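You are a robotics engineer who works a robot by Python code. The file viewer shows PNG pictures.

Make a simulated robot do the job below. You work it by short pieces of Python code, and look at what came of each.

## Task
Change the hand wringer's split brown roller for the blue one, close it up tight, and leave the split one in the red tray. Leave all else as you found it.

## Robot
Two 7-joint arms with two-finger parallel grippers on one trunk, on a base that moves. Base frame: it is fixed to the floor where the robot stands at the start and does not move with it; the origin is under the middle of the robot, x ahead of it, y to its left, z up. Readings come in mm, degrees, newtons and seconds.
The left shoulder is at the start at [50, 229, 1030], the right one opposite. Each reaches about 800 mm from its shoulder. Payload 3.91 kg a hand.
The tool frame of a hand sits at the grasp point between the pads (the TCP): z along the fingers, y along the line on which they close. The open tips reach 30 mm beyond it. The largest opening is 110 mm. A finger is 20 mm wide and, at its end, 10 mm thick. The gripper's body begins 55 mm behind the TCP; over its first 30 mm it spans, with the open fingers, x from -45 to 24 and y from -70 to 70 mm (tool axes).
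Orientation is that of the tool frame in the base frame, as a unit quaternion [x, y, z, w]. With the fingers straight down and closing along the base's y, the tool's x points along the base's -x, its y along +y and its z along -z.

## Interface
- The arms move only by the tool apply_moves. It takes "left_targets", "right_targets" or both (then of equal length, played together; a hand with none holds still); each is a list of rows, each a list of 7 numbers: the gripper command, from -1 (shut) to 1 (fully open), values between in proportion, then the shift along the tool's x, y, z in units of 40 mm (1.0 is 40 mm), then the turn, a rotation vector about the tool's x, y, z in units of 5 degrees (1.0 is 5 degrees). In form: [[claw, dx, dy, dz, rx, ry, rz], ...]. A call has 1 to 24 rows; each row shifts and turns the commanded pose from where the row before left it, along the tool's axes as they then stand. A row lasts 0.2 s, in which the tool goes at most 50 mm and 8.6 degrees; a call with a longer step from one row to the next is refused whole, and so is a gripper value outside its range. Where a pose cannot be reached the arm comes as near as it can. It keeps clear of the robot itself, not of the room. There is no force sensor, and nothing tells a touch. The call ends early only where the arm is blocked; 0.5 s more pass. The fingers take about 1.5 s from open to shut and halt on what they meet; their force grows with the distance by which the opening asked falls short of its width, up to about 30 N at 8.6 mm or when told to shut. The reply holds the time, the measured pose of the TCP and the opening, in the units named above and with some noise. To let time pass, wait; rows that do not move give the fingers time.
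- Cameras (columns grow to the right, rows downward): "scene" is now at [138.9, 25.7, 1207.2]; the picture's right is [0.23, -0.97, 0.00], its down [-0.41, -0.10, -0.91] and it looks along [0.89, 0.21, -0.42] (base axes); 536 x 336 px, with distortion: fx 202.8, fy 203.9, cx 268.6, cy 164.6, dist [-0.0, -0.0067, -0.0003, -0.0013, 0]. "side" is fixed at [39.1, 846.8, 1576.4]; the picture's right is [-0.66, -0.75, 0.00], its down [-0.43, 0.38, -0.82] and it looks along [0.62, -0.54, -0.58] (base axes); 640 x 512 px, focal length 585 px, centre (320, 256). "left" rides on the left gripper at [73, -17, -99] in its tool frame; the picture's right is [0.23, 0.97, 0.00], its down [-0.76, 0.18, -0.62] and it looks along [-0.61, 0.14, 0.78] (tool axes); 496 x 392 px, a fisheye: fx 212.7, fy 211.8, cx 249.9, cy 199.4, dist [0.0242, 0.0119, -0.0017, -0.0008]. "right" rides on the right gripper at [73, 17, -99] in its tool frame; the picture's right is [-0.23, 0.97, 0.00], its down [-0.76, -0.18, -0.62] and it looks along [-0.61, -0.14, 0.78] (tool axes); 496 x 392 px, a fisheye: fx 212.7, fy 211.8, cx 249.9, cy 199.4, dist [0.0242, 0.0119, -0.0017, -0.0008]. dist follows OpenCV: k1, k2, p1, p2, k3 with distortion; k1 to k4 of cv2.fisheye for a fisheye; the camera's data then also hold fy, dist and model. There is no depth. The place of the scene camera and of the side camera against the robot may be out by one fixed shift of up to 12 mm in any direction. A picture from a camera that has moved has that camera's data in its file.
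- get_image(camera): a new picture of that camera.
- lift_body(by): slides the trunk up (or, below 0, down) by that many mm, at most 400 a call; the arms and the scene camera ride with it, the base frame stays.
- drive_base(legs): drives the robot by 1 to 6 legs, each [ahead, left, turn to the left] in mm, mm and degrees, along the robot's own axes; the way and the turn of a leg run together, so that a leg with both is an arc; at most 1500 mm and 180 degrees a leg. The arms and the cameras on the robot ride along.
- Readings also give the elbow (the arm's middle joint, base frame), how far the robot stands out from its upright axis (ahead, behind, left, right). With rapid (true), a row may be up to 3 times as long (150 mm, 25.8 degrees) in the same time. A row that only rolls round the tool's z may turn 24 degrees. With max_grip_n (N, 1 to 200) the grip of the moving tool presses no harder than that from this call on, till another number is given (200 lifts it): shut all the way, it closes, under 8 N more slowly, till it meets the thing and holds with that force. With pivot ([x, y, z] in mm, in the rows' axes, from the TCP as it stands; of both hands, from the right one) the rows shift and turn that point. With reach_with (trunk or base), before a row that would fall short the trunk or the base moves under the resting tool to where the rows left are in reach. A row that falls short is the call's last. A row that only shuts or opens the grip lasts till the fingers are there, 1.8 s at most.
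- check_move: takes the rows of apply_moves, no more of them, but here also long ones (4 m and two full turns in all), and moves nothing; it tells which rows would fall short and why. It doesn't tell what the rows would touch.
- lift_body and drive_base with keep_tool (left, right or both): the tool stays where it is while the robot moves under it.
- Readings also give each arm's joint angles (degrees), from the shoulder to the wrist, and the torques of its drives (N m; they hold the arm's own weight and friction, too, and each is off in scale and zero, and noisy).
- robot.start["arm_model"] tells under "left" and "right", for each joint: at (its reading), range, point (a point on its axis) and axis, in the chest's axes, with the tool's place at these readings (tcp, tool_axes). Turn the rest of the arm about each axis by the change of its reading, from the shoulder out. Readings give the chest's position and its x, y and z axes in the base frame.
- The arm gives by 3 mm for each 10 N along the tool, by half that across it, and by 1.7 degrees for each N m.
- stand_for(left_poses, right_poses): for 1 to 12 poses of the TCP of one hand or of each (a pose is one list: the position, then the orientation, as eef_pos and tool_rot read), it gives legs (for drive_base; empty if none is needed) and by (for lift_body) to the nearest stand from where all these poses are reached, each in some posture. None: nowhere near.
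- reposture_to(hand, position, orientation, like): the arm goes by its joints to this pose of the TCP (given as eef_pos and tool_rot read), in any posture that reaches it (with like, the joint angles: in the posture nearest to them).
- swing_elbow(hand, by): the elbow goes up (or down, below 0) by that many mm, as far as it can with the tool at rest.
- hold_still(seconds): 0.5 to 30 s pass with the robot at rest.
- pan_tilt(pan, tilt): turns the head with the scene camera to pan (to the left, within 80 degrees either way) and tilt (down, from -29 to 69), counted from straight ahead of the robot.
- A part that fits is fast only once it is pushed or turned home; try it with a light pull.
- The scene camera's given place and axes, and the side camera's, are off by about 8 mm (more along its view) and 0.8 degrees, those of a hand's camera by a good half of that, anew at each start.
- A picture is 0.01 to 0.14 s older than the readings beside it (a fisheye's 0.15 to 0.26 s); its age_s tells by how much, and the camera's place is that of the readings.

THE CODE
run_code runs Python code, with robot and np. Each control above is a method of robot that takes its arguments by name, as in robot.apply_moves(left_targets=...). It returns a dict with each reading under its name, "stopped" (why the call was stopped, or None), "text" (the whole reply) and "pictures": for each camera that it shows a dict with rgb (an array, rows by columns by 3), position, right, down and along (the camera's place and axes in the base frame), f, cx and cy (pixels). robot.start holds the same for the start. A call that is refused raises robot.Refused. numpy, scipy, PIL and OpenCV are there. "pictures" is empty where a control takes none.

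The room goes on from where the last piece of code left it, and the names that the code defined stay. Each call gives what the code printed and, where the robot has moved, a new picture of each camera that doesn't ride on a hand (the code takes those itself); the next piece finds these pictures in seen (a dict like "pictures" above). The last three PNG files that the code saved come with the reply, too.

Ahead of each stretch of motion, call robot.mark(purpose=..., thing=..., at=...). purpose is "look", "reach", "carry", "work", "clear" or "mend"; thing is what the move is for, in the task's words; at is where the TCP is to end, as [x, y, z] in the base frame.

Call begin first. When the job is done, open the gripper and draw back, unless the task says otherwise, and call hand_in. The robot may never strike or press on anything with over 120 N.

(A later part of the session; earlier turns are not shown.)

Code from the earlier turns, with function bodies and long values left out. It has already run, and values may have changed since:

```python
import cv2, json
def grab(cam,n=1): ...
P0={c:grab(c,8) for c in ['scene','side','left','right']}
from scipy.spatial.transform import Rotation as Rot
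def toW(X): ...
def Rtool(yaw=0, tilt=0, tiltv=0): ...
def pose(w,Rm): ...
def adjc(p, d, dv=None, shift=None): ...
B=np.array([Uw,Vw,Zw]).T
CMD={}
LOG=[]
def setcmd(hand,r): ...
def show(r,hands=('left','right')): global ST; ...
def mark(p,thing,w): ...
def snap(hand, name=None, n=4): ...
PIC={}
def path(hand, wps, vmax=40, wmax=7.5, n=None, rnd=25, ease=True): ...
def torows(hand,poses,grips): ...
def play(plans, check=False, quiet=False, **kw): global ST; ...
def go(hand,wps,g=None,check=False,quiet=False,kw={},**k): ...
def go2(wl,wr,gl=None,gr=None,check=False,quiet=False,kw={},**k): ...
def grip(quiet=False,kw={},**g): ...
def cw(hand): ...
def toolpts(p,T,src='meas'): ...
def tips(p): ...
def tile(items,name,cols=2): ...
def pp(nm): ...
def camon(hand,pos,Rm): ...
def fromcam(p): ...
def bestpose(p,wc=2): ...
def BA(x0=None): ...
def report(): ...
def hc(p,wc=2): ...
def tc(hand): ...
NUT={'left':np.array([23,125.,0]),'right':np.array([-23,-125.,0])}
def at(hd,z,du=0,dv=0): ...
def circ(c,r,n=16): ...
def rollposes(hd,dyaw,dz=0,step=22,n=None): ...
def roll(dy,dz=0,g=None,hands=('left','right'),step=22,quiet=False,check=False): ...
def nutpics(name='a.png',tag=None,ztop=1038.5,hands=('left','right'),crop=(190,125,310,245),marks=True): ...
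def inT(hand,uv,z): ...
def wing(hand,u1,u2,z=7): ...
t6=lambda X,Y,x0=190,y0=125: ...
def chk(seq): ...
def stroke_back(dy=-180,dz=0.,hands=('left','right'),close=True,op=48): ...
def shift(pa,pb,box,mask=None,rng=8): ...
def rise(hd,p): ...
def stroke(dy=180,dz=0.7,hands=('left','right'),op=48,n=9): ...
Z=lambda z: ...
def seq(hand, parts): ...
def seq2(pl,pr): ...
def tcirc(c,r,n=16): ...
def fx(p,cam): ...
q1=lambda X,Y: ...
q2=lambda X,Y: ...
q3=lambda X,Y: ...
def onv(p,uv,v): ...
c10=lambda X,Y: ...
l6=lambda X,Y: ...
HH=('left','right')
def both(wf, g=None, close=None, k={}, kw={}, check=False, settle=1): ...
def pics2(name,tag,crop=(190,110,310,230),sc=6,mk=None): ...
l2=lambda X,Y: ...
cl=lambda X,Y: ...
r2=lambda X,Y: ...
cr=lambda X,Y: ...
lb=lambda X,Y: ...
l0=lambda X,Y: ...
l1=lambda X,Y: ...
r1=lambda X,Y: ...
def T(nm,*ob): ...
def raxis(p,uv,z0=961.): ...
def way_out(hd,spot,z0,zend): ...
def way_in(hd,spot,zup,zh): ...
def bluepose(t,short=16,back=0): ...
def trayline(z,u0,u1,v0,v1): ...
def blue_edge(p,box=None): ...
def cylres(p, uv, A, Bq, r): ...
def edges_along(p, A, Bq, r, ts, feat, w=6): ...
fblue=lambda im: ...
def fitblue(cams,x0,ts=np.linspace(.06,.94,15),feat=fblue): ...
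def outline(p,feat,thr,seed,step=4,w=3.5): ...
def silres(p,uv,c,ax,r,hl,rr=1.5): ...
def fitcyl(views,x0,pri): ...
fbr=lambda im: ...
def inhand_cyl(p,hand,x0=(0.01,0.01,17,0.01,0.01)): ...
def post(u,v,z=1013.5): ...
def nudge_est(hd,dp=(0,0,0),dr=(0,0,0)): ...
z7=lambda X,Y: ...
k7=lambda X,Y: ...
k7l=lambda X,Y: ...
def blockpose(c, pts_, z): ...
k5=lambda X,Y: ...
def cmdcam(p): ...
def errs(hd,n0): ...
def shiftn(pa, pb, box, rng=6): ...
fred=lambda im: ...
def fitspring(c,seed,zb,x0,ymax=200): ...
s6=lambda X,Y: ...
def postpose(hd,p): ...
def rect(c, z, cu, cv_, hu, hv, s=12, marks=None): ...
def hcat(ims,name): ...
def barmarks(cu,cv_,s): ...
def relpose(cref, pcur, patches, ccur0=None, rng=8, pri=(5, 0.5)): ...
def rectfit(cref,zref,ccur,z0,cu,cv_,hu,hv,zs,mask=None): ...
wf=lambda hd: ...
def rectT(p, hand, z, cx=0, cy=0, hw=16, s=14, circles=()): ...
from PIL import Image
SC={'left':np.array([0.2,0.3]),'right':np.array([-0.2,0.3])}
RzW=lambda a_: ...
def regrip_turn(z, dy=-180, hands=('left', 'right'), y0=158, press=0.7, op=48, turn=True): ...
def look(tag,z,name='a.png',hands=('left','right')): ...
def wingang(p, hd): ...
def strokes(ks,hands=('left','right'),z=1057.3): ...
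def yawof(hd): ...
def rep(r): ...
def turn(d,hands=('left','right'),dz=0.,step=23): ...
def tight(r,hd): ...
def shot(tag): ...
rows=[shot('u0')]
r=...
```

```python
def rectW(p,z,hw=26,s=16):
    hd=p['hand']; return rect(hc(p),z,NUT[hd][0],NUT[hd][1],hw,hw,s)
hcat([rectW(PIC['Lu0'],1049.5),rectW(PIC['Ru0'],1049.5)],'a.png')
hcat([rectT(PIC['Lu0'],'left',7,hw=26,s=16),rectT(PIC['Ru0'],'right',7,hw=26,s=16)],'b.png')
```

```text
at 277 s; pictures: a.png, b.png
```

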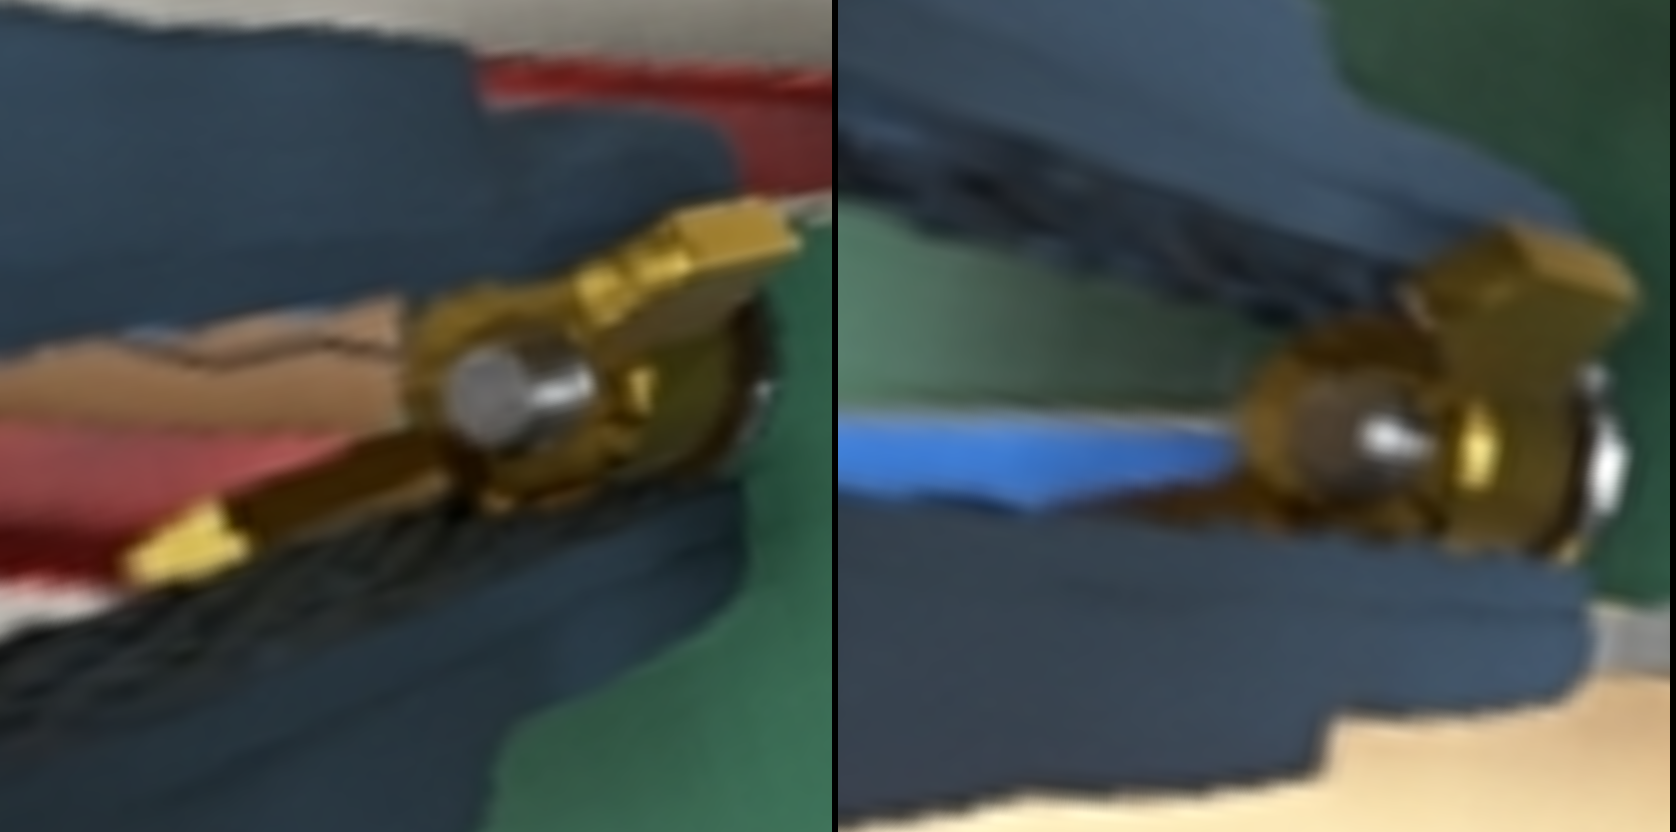

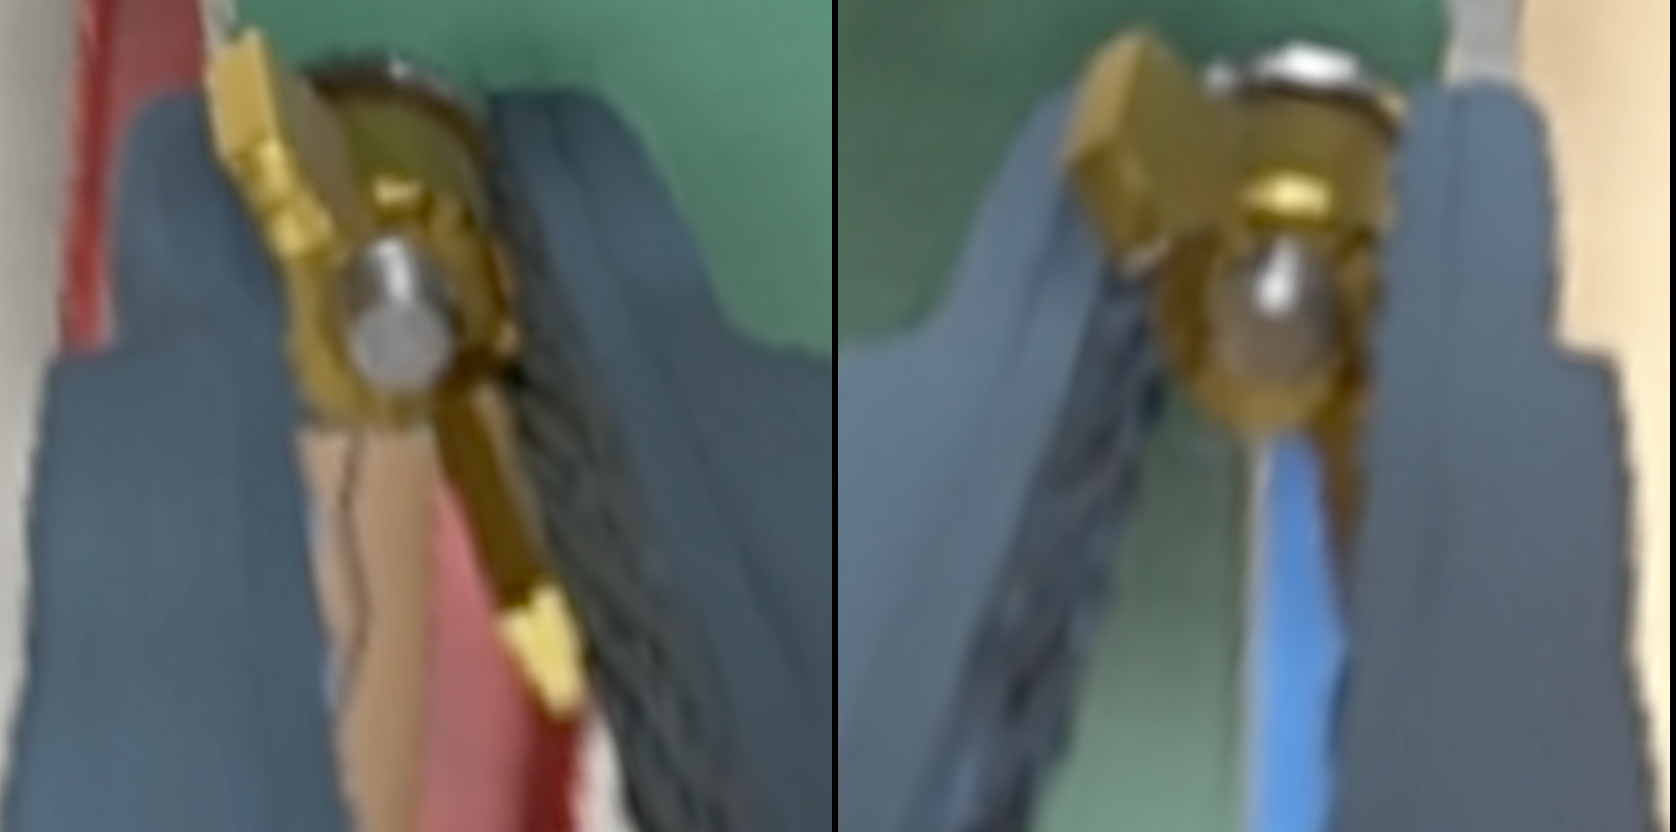

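```python
mark('work','wing nuts',at('left',1056.5))
r=turn(-12,step=4)
for hd in HH: snap(hd,hd[0].upper()+'v0')
hcat([rectW(PIC['Lv0'],1049.5),rectW(PIC['Rv0'],1049.5)],'a.png')
show(r)
```

```text
t 278.5 [('left', 78, 15.9, -0.58, 1.49), ('right', 78, 16.1, 1.0, 1.56)]
left W [  23.3  125.7 1055.4] err [ 0.1  0.4 -1.1] [0.25 0.04 1.49] w 15.9 q [102  12 -93  77 -79  92 -55] tq [18.4, -0.51, 7.84, -1.13, -0.08, 0.04, -0.58]
right W [ -22.1 -125.4 1057.2] err [ 1.1 -0.7  0.7] [-0.13  0.19  1.56] w 16.1 q [109  56 -97 122 104 -92   6] tq [12.15, -1.58, 7.75, -3.4, -0.51, 0.16, 1.0]
t 278.5 chest [-440.3  -52.3 1169.8]
at 279 s; pictures: scene, side, a.png
```

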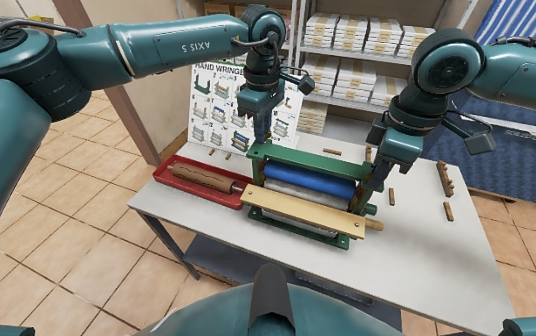

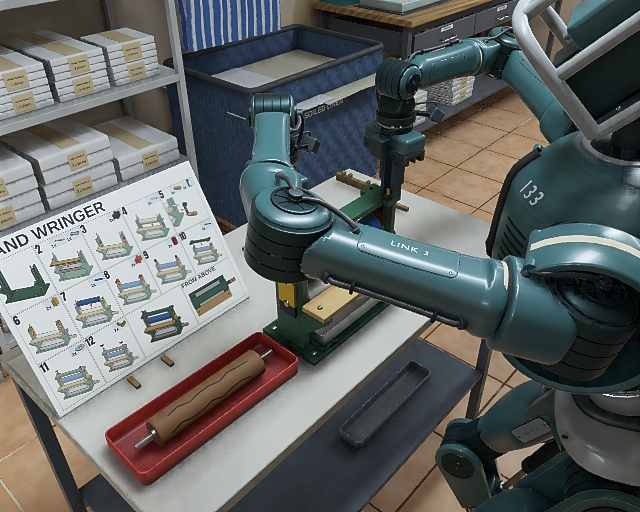

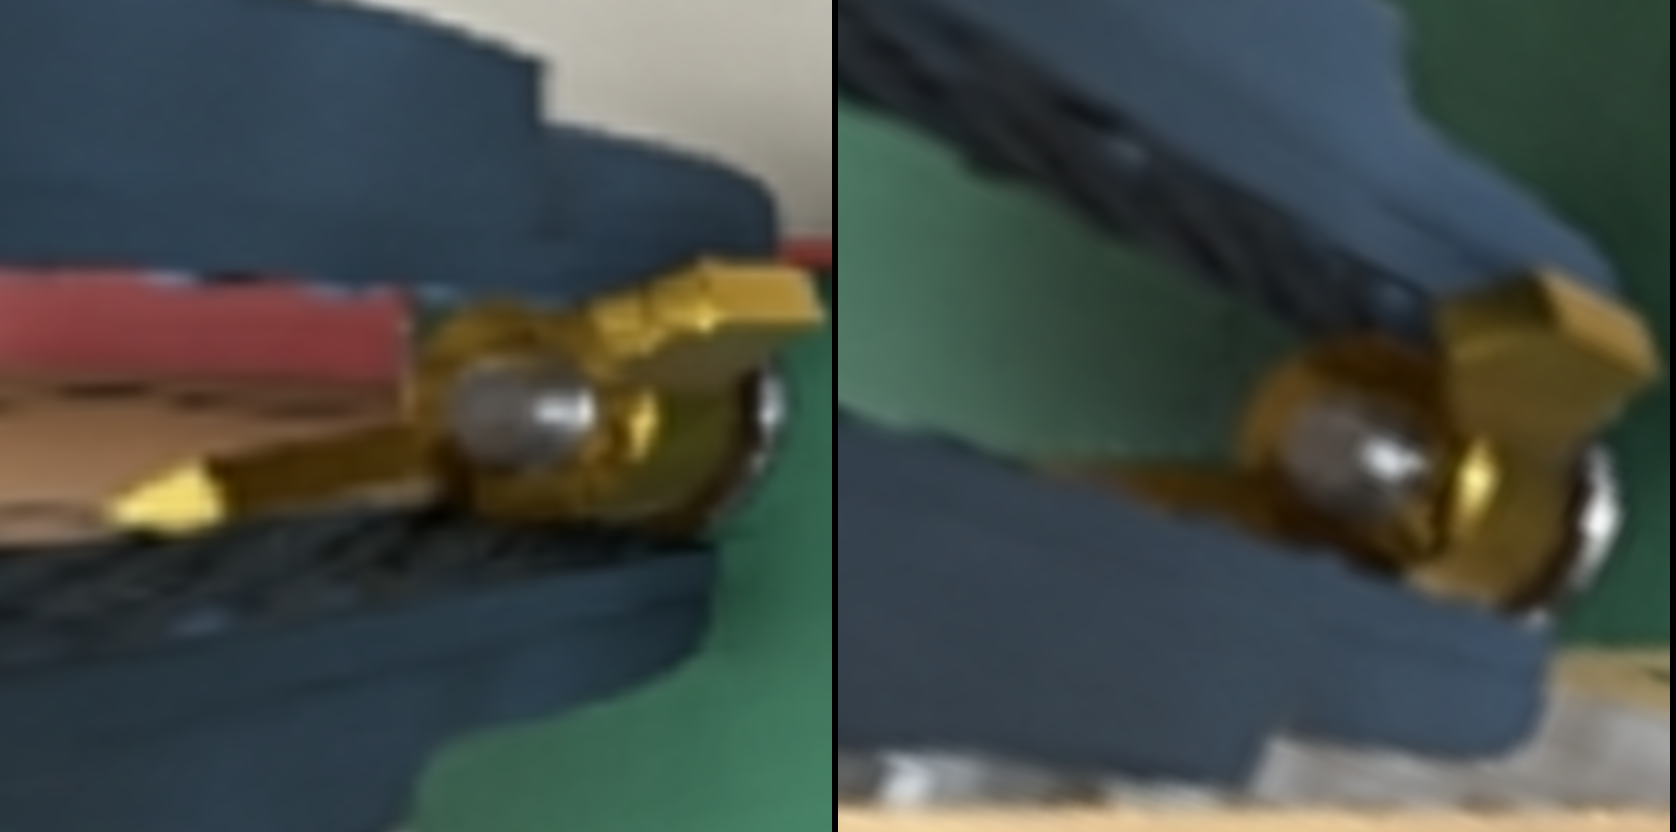

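```python
mark('work','wing nuts',at('left',1056.5))
r=turn(-12,step=4)
for hd in HH: snap(hd,hd[0].upper()+'v1')
hcat([rectW(PIC['Lv1'],1049.5),rectW(PIC['Rv1'],1049.5)],'a.png')
show(r)
```

```text
t 279.6 [('left', 66, 16.1, -0.83, 1.94), ('right', 66, 16.7, 1.35, 2.19)]
left W [  23.4  125.7 1055.5] err [ 0.2  0.4 -1. ] [0.14 0.21 1.94] w 16.1 q [101  12 -92  77 -79  93 -67] tq [20.23, -0.67, 8.9, -0.92, -0.14, -0.02, -0.83]
right W [ -22.1 -125.4 1057.2] err [ 1.1 -0.7  0.7] [-0.11  0.2   2.19] w 16.7 q [111  56 -99 122 105 -91  17] tq [11.53, -1.24, 7.02, -3.72, -0.37, 0.58, 1.35]
t 279.6 chest [-441.3  -52.2 1170.7]
at 280 s; pictures: scene, side, a.png
```

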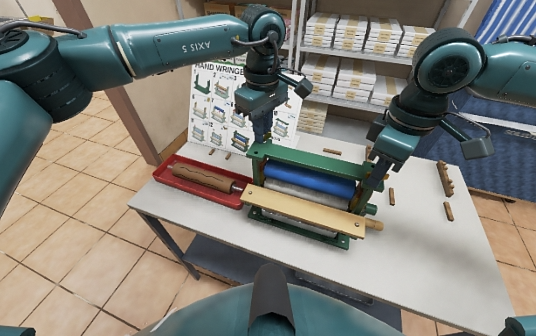

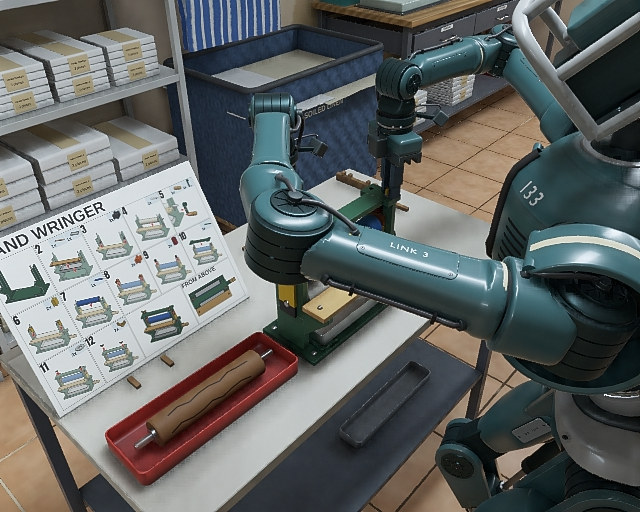

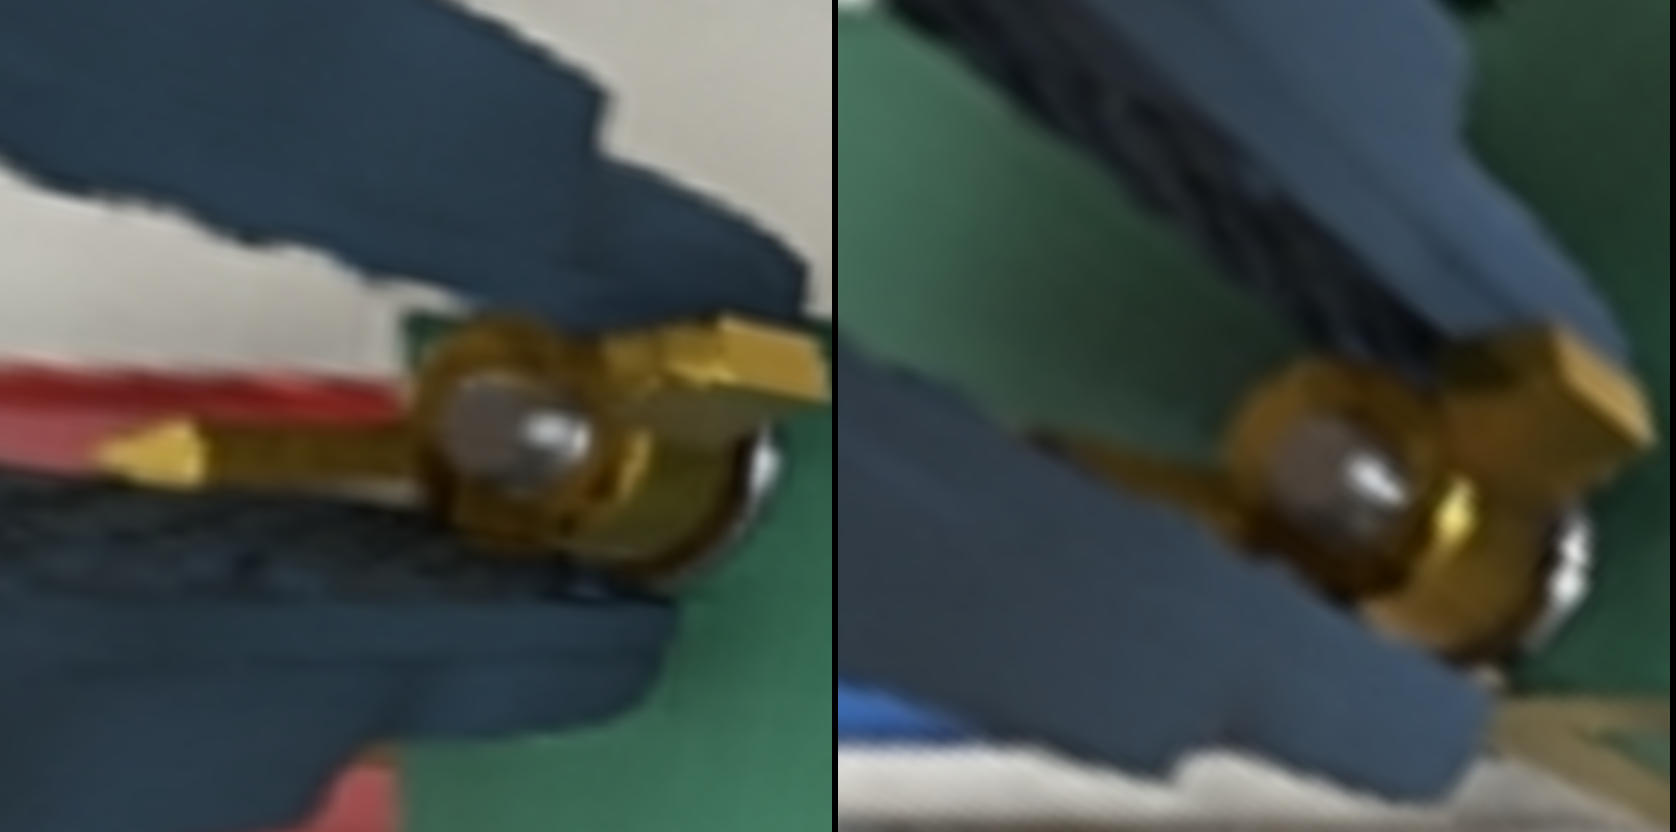

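```python
mark('clear','wing nuts',at('left',1062))
pl={}
for hd in HH:
    p0,R0=CMD[hd]; pl[hd]=([(p0,R0),(p0+Z(2),R0),(p0+Z(4),R0)],52)
r=play(pl)
for hd in HH: snap(hd,hd[0].upper()+'w0')
hcat([rectW(PIC['Lw0'],1049.5),rectW(PIC['Rw0'],1049.5)],'a.png')
```

```text
left W [  24.7  125.  1060.1] err [ 1.5 -0.3 -0.5] [0.14 0.21 0.06] w 52.6 q [102  12 -92  76 -79  93 -69] tq [16.47, -0.01, 6.52, -1.06, -0.09, -0.1, 0.02]
right W [ -19.8 -124.3 1060.9] err [3.4 0.4 0.4] [-0.06  0.1  -0.26] w 51.7 q [112  55 -99 122 105 -91  19] tq [10.76, -2.11, 6.96, -2.05, 0.17, -0.01, 0.0]
t 282.0 chest [-441.3  -52.  1170.8]
at 282 s; pictures: scene, side, a.png
```

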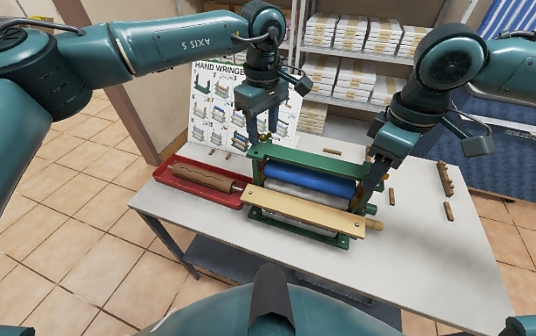

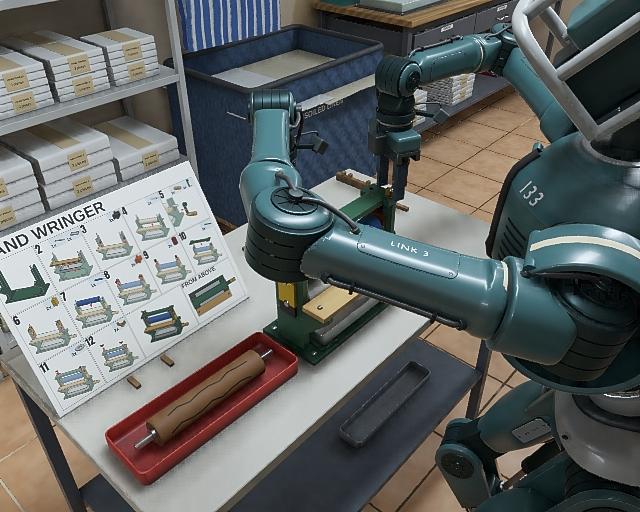

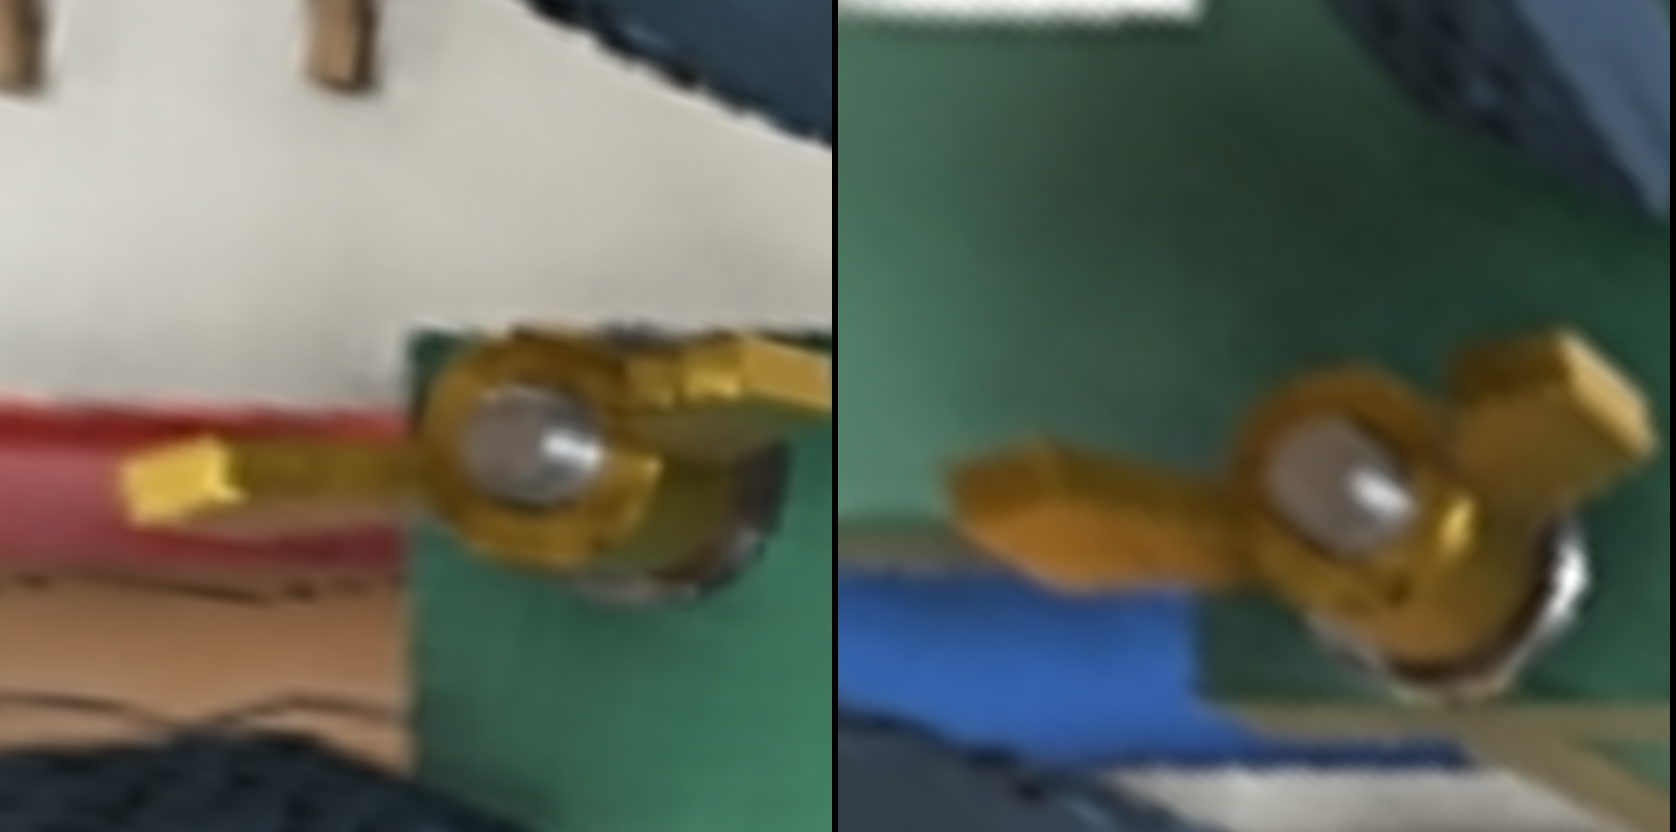

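```python
END={'left':np.array([-105,235,1125.]),'right':np.array([-150,-215,1125.])}
wf=lambda hd:[([(at(hd,1105,*SC[hd]),Rtool(66)),(END[hd],Rtool(50))],dict(vmax=32,rnd=20))]
r=both(wf,g=80,check=True)
```

```text
every row is in reach
at 282 s; pictures: scene, side
```

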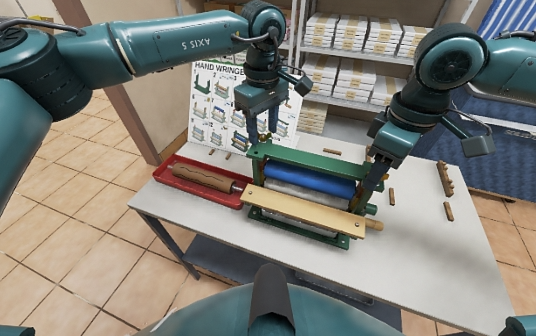

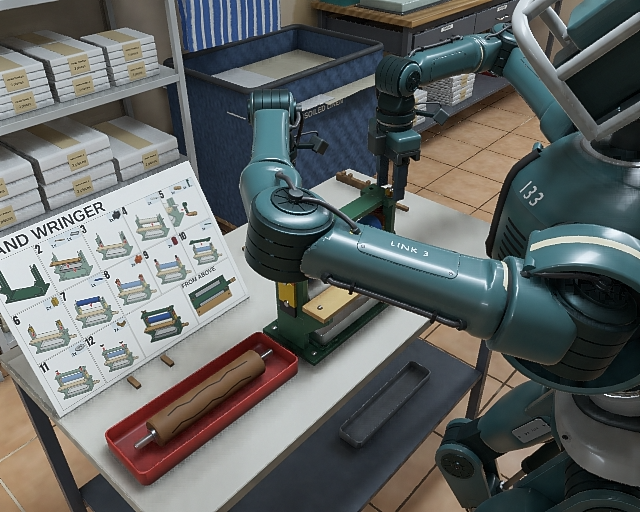

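```python
mark('clear','wing nuts',END['left'])
r=both(wf,g=[60,75,90,105,110])
sd=grab('side',6); sc_=grab('scene',6)
Image.fromarray(sc_['rgb'][80:290,130:490]).resize((1800,1050),Image.BICUBIC).save('a.png')
s0=P0['side']['rgb']
Image.fromarray(np.hstack([s0[150:400,230:470],sd['rgb'][150:400,230:470]])).resize((1920,1000),Image.BICUBIC).save('b.png')
```

```text
left W [-102.8  235.1 1125.9] err [2.2 0.1 0.9] [ 0.3  -0.13  0.44] w 109.8 q [109  42 -86 106 -72 101 -82] tq [13.82, -1.6, 6.86, -2.44, 0.02, 0.05, 0.03]
right W [-147.1 -212.  1126.4] err [2.9 3.  1.4] [-0.27  0.38 -0.23] w 109.9 q [ 126   75  -86  144  128 -104   44] tq [5.31, -4.06, 4.8, -3.33, 0.13, 0.09, -0.01]
t 284.4 chest [-441.4  -52.  1171.6]
at 284 s; pictures: scene, side, a.png, b.png
```

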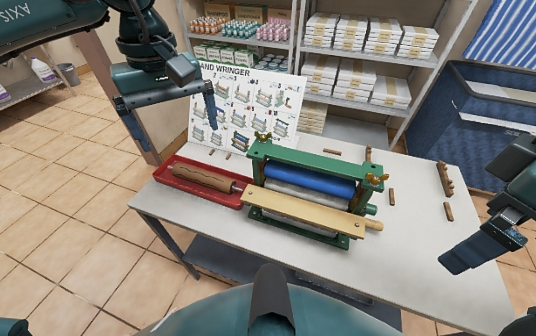

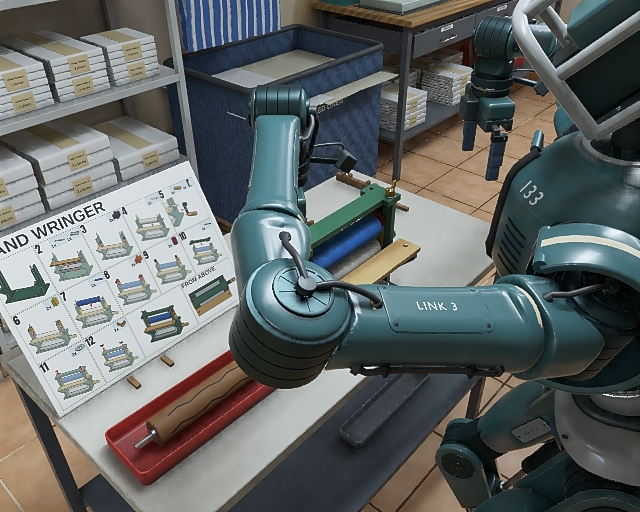

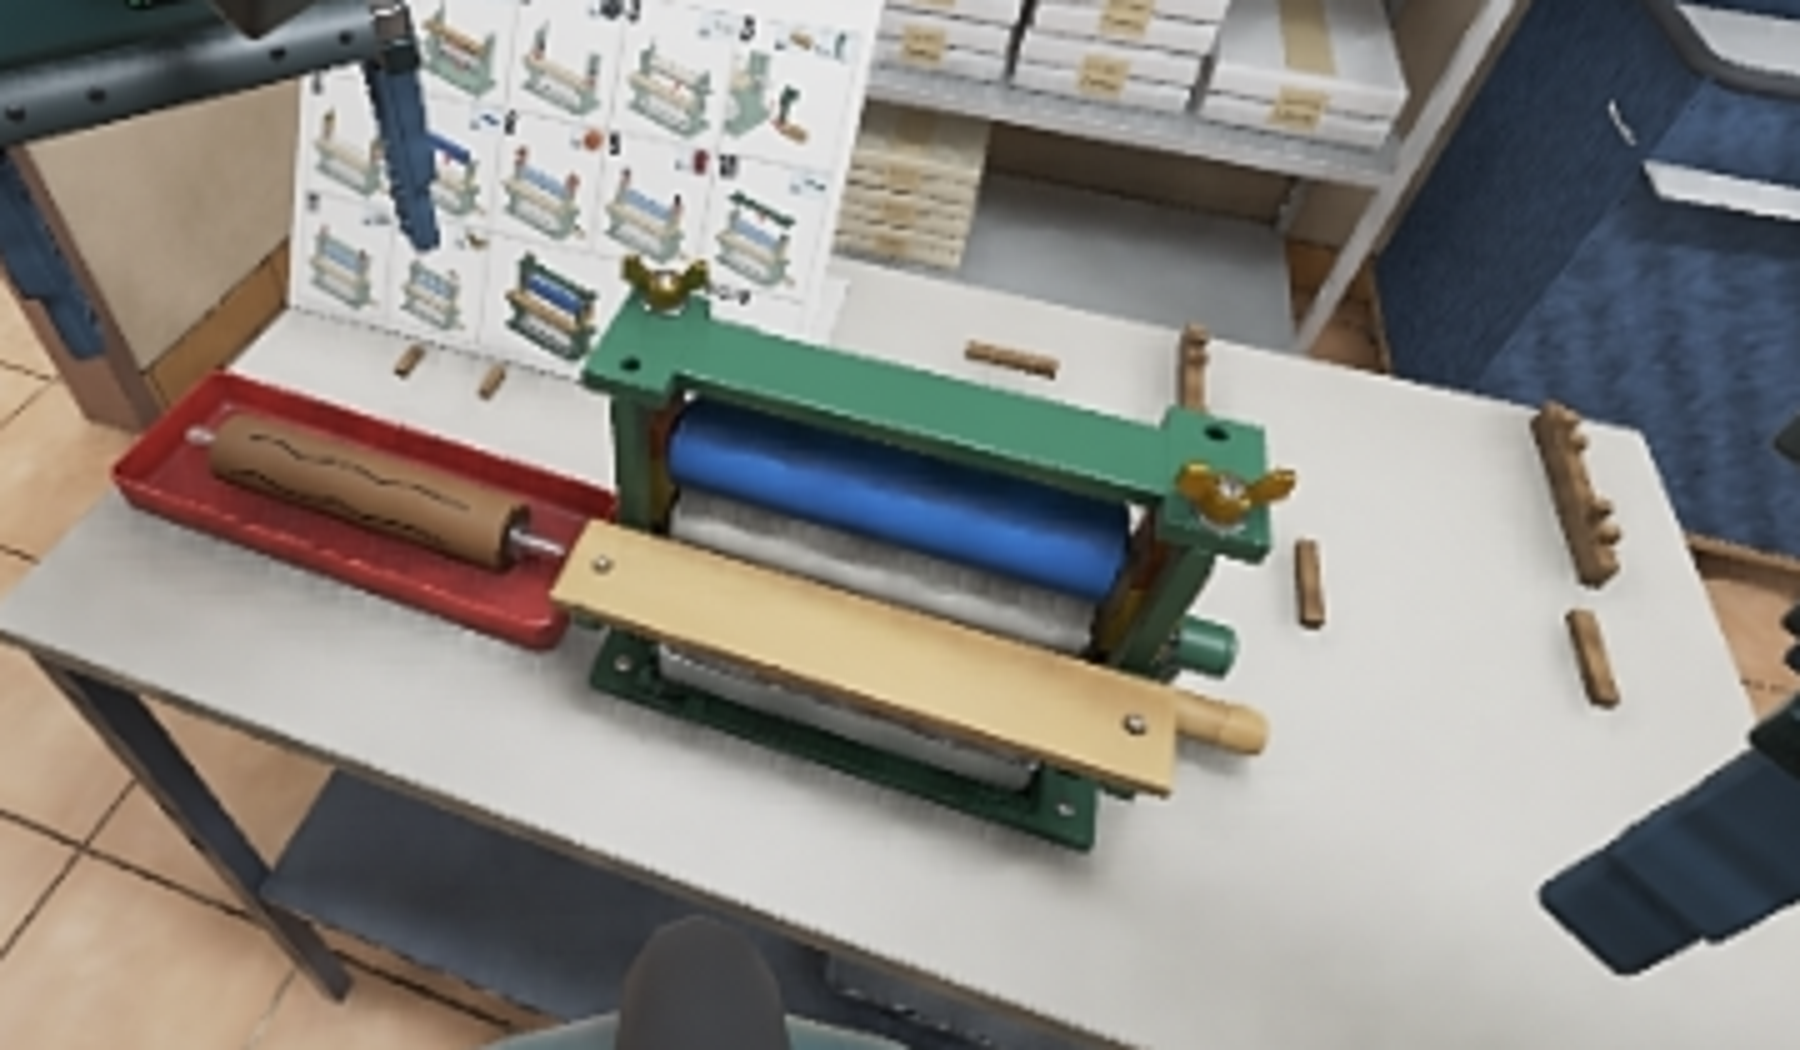

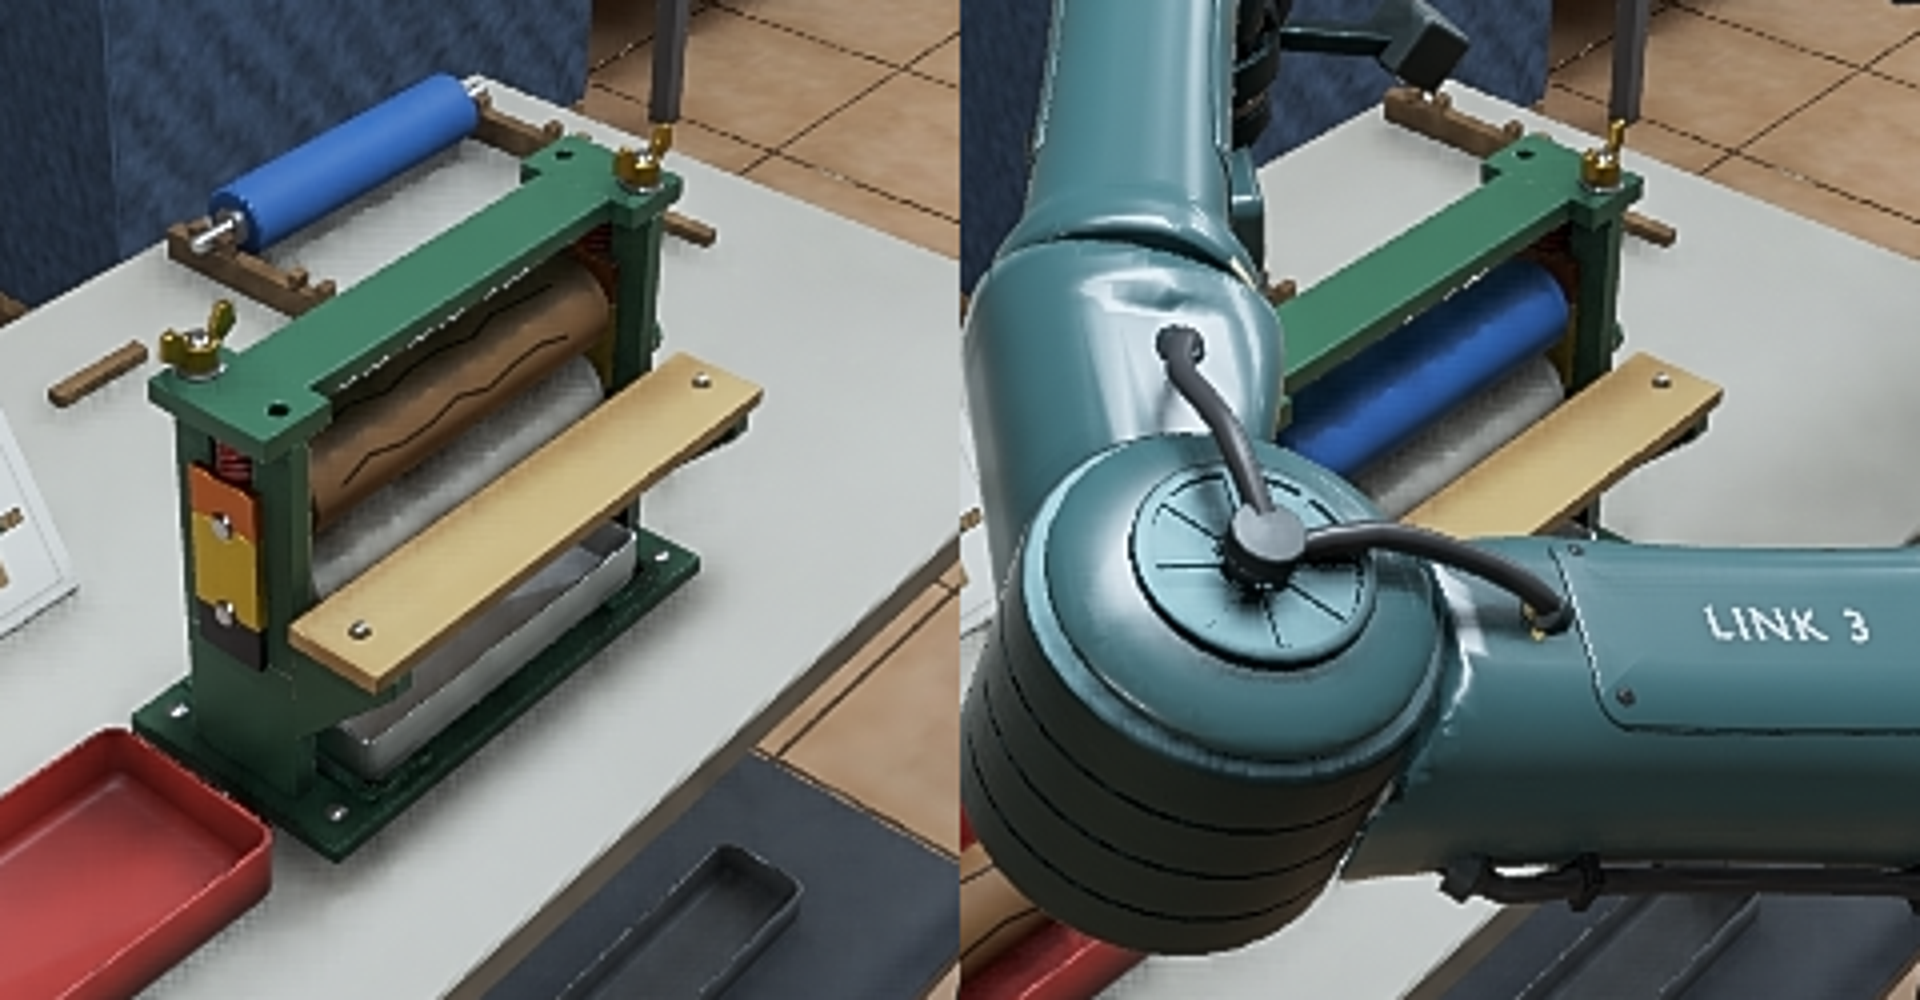

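```python
x0,y0,x1,y1=(366,172,410,222)
hcat([cv2.resize(np.ascontiguousarray(im[y0:y1,x0:x1]),None,fx=16,fy=16,interpolation=cv2.INTER_CUBIC) for im in (s0,sd['rgb'])],'a.png')
pl_=snap('left','Lend'); pr_=snap('right','Rend')
Image.fromarray(np.hstack([pl_['rgb'],pr_['rgb']])).resize((1984,784),Image.BICUBIC).save('b.png')
hcat([rectT(PIC['L4'],'left',1056.5-1037,hw=24,s=10),rectT(PIC['Lw0'],'left',1060.5-1037,hw=24,s=10),rectT(PIC['R4'],'right',1056.5-1037,hw=24,s=10),rectT(PIC['Rw0'],'right',1060.5-1037,hw=24,s=10)],'c.png')
```

```text
at 284 s; pictures: a.png, b.png, c.png
```

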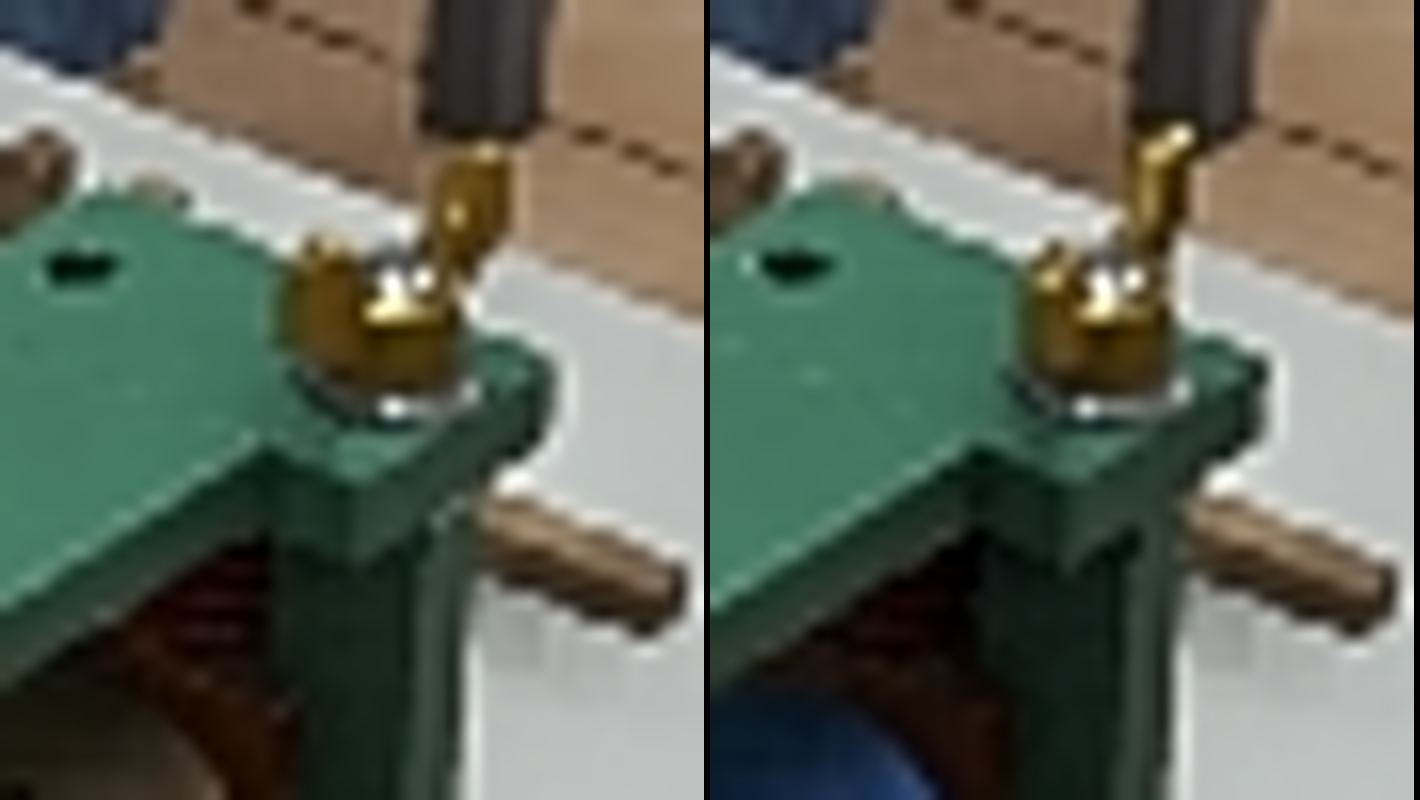

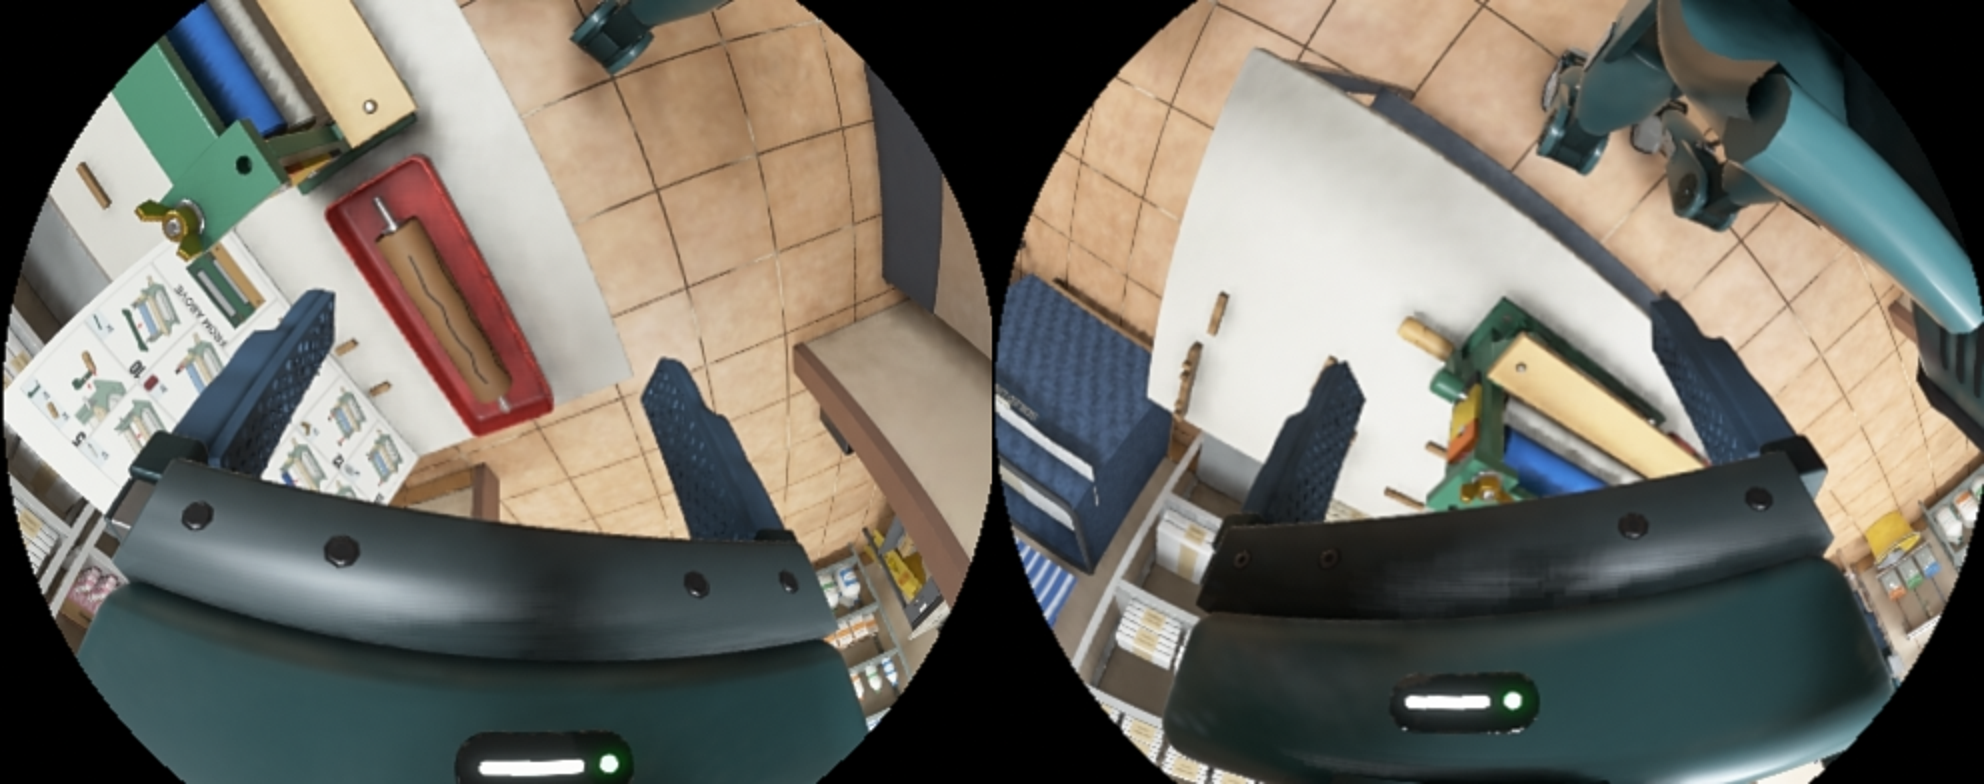

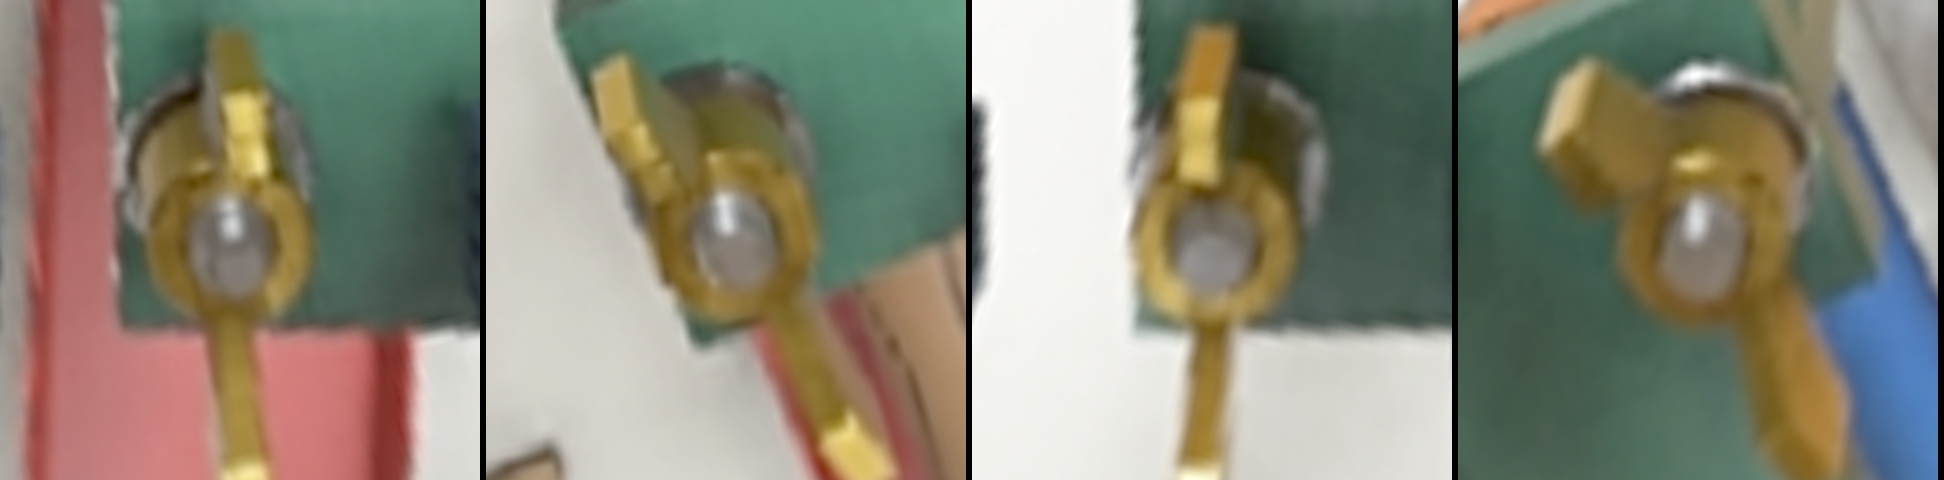

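Request:
hand_in()

```text
Handed in.
```

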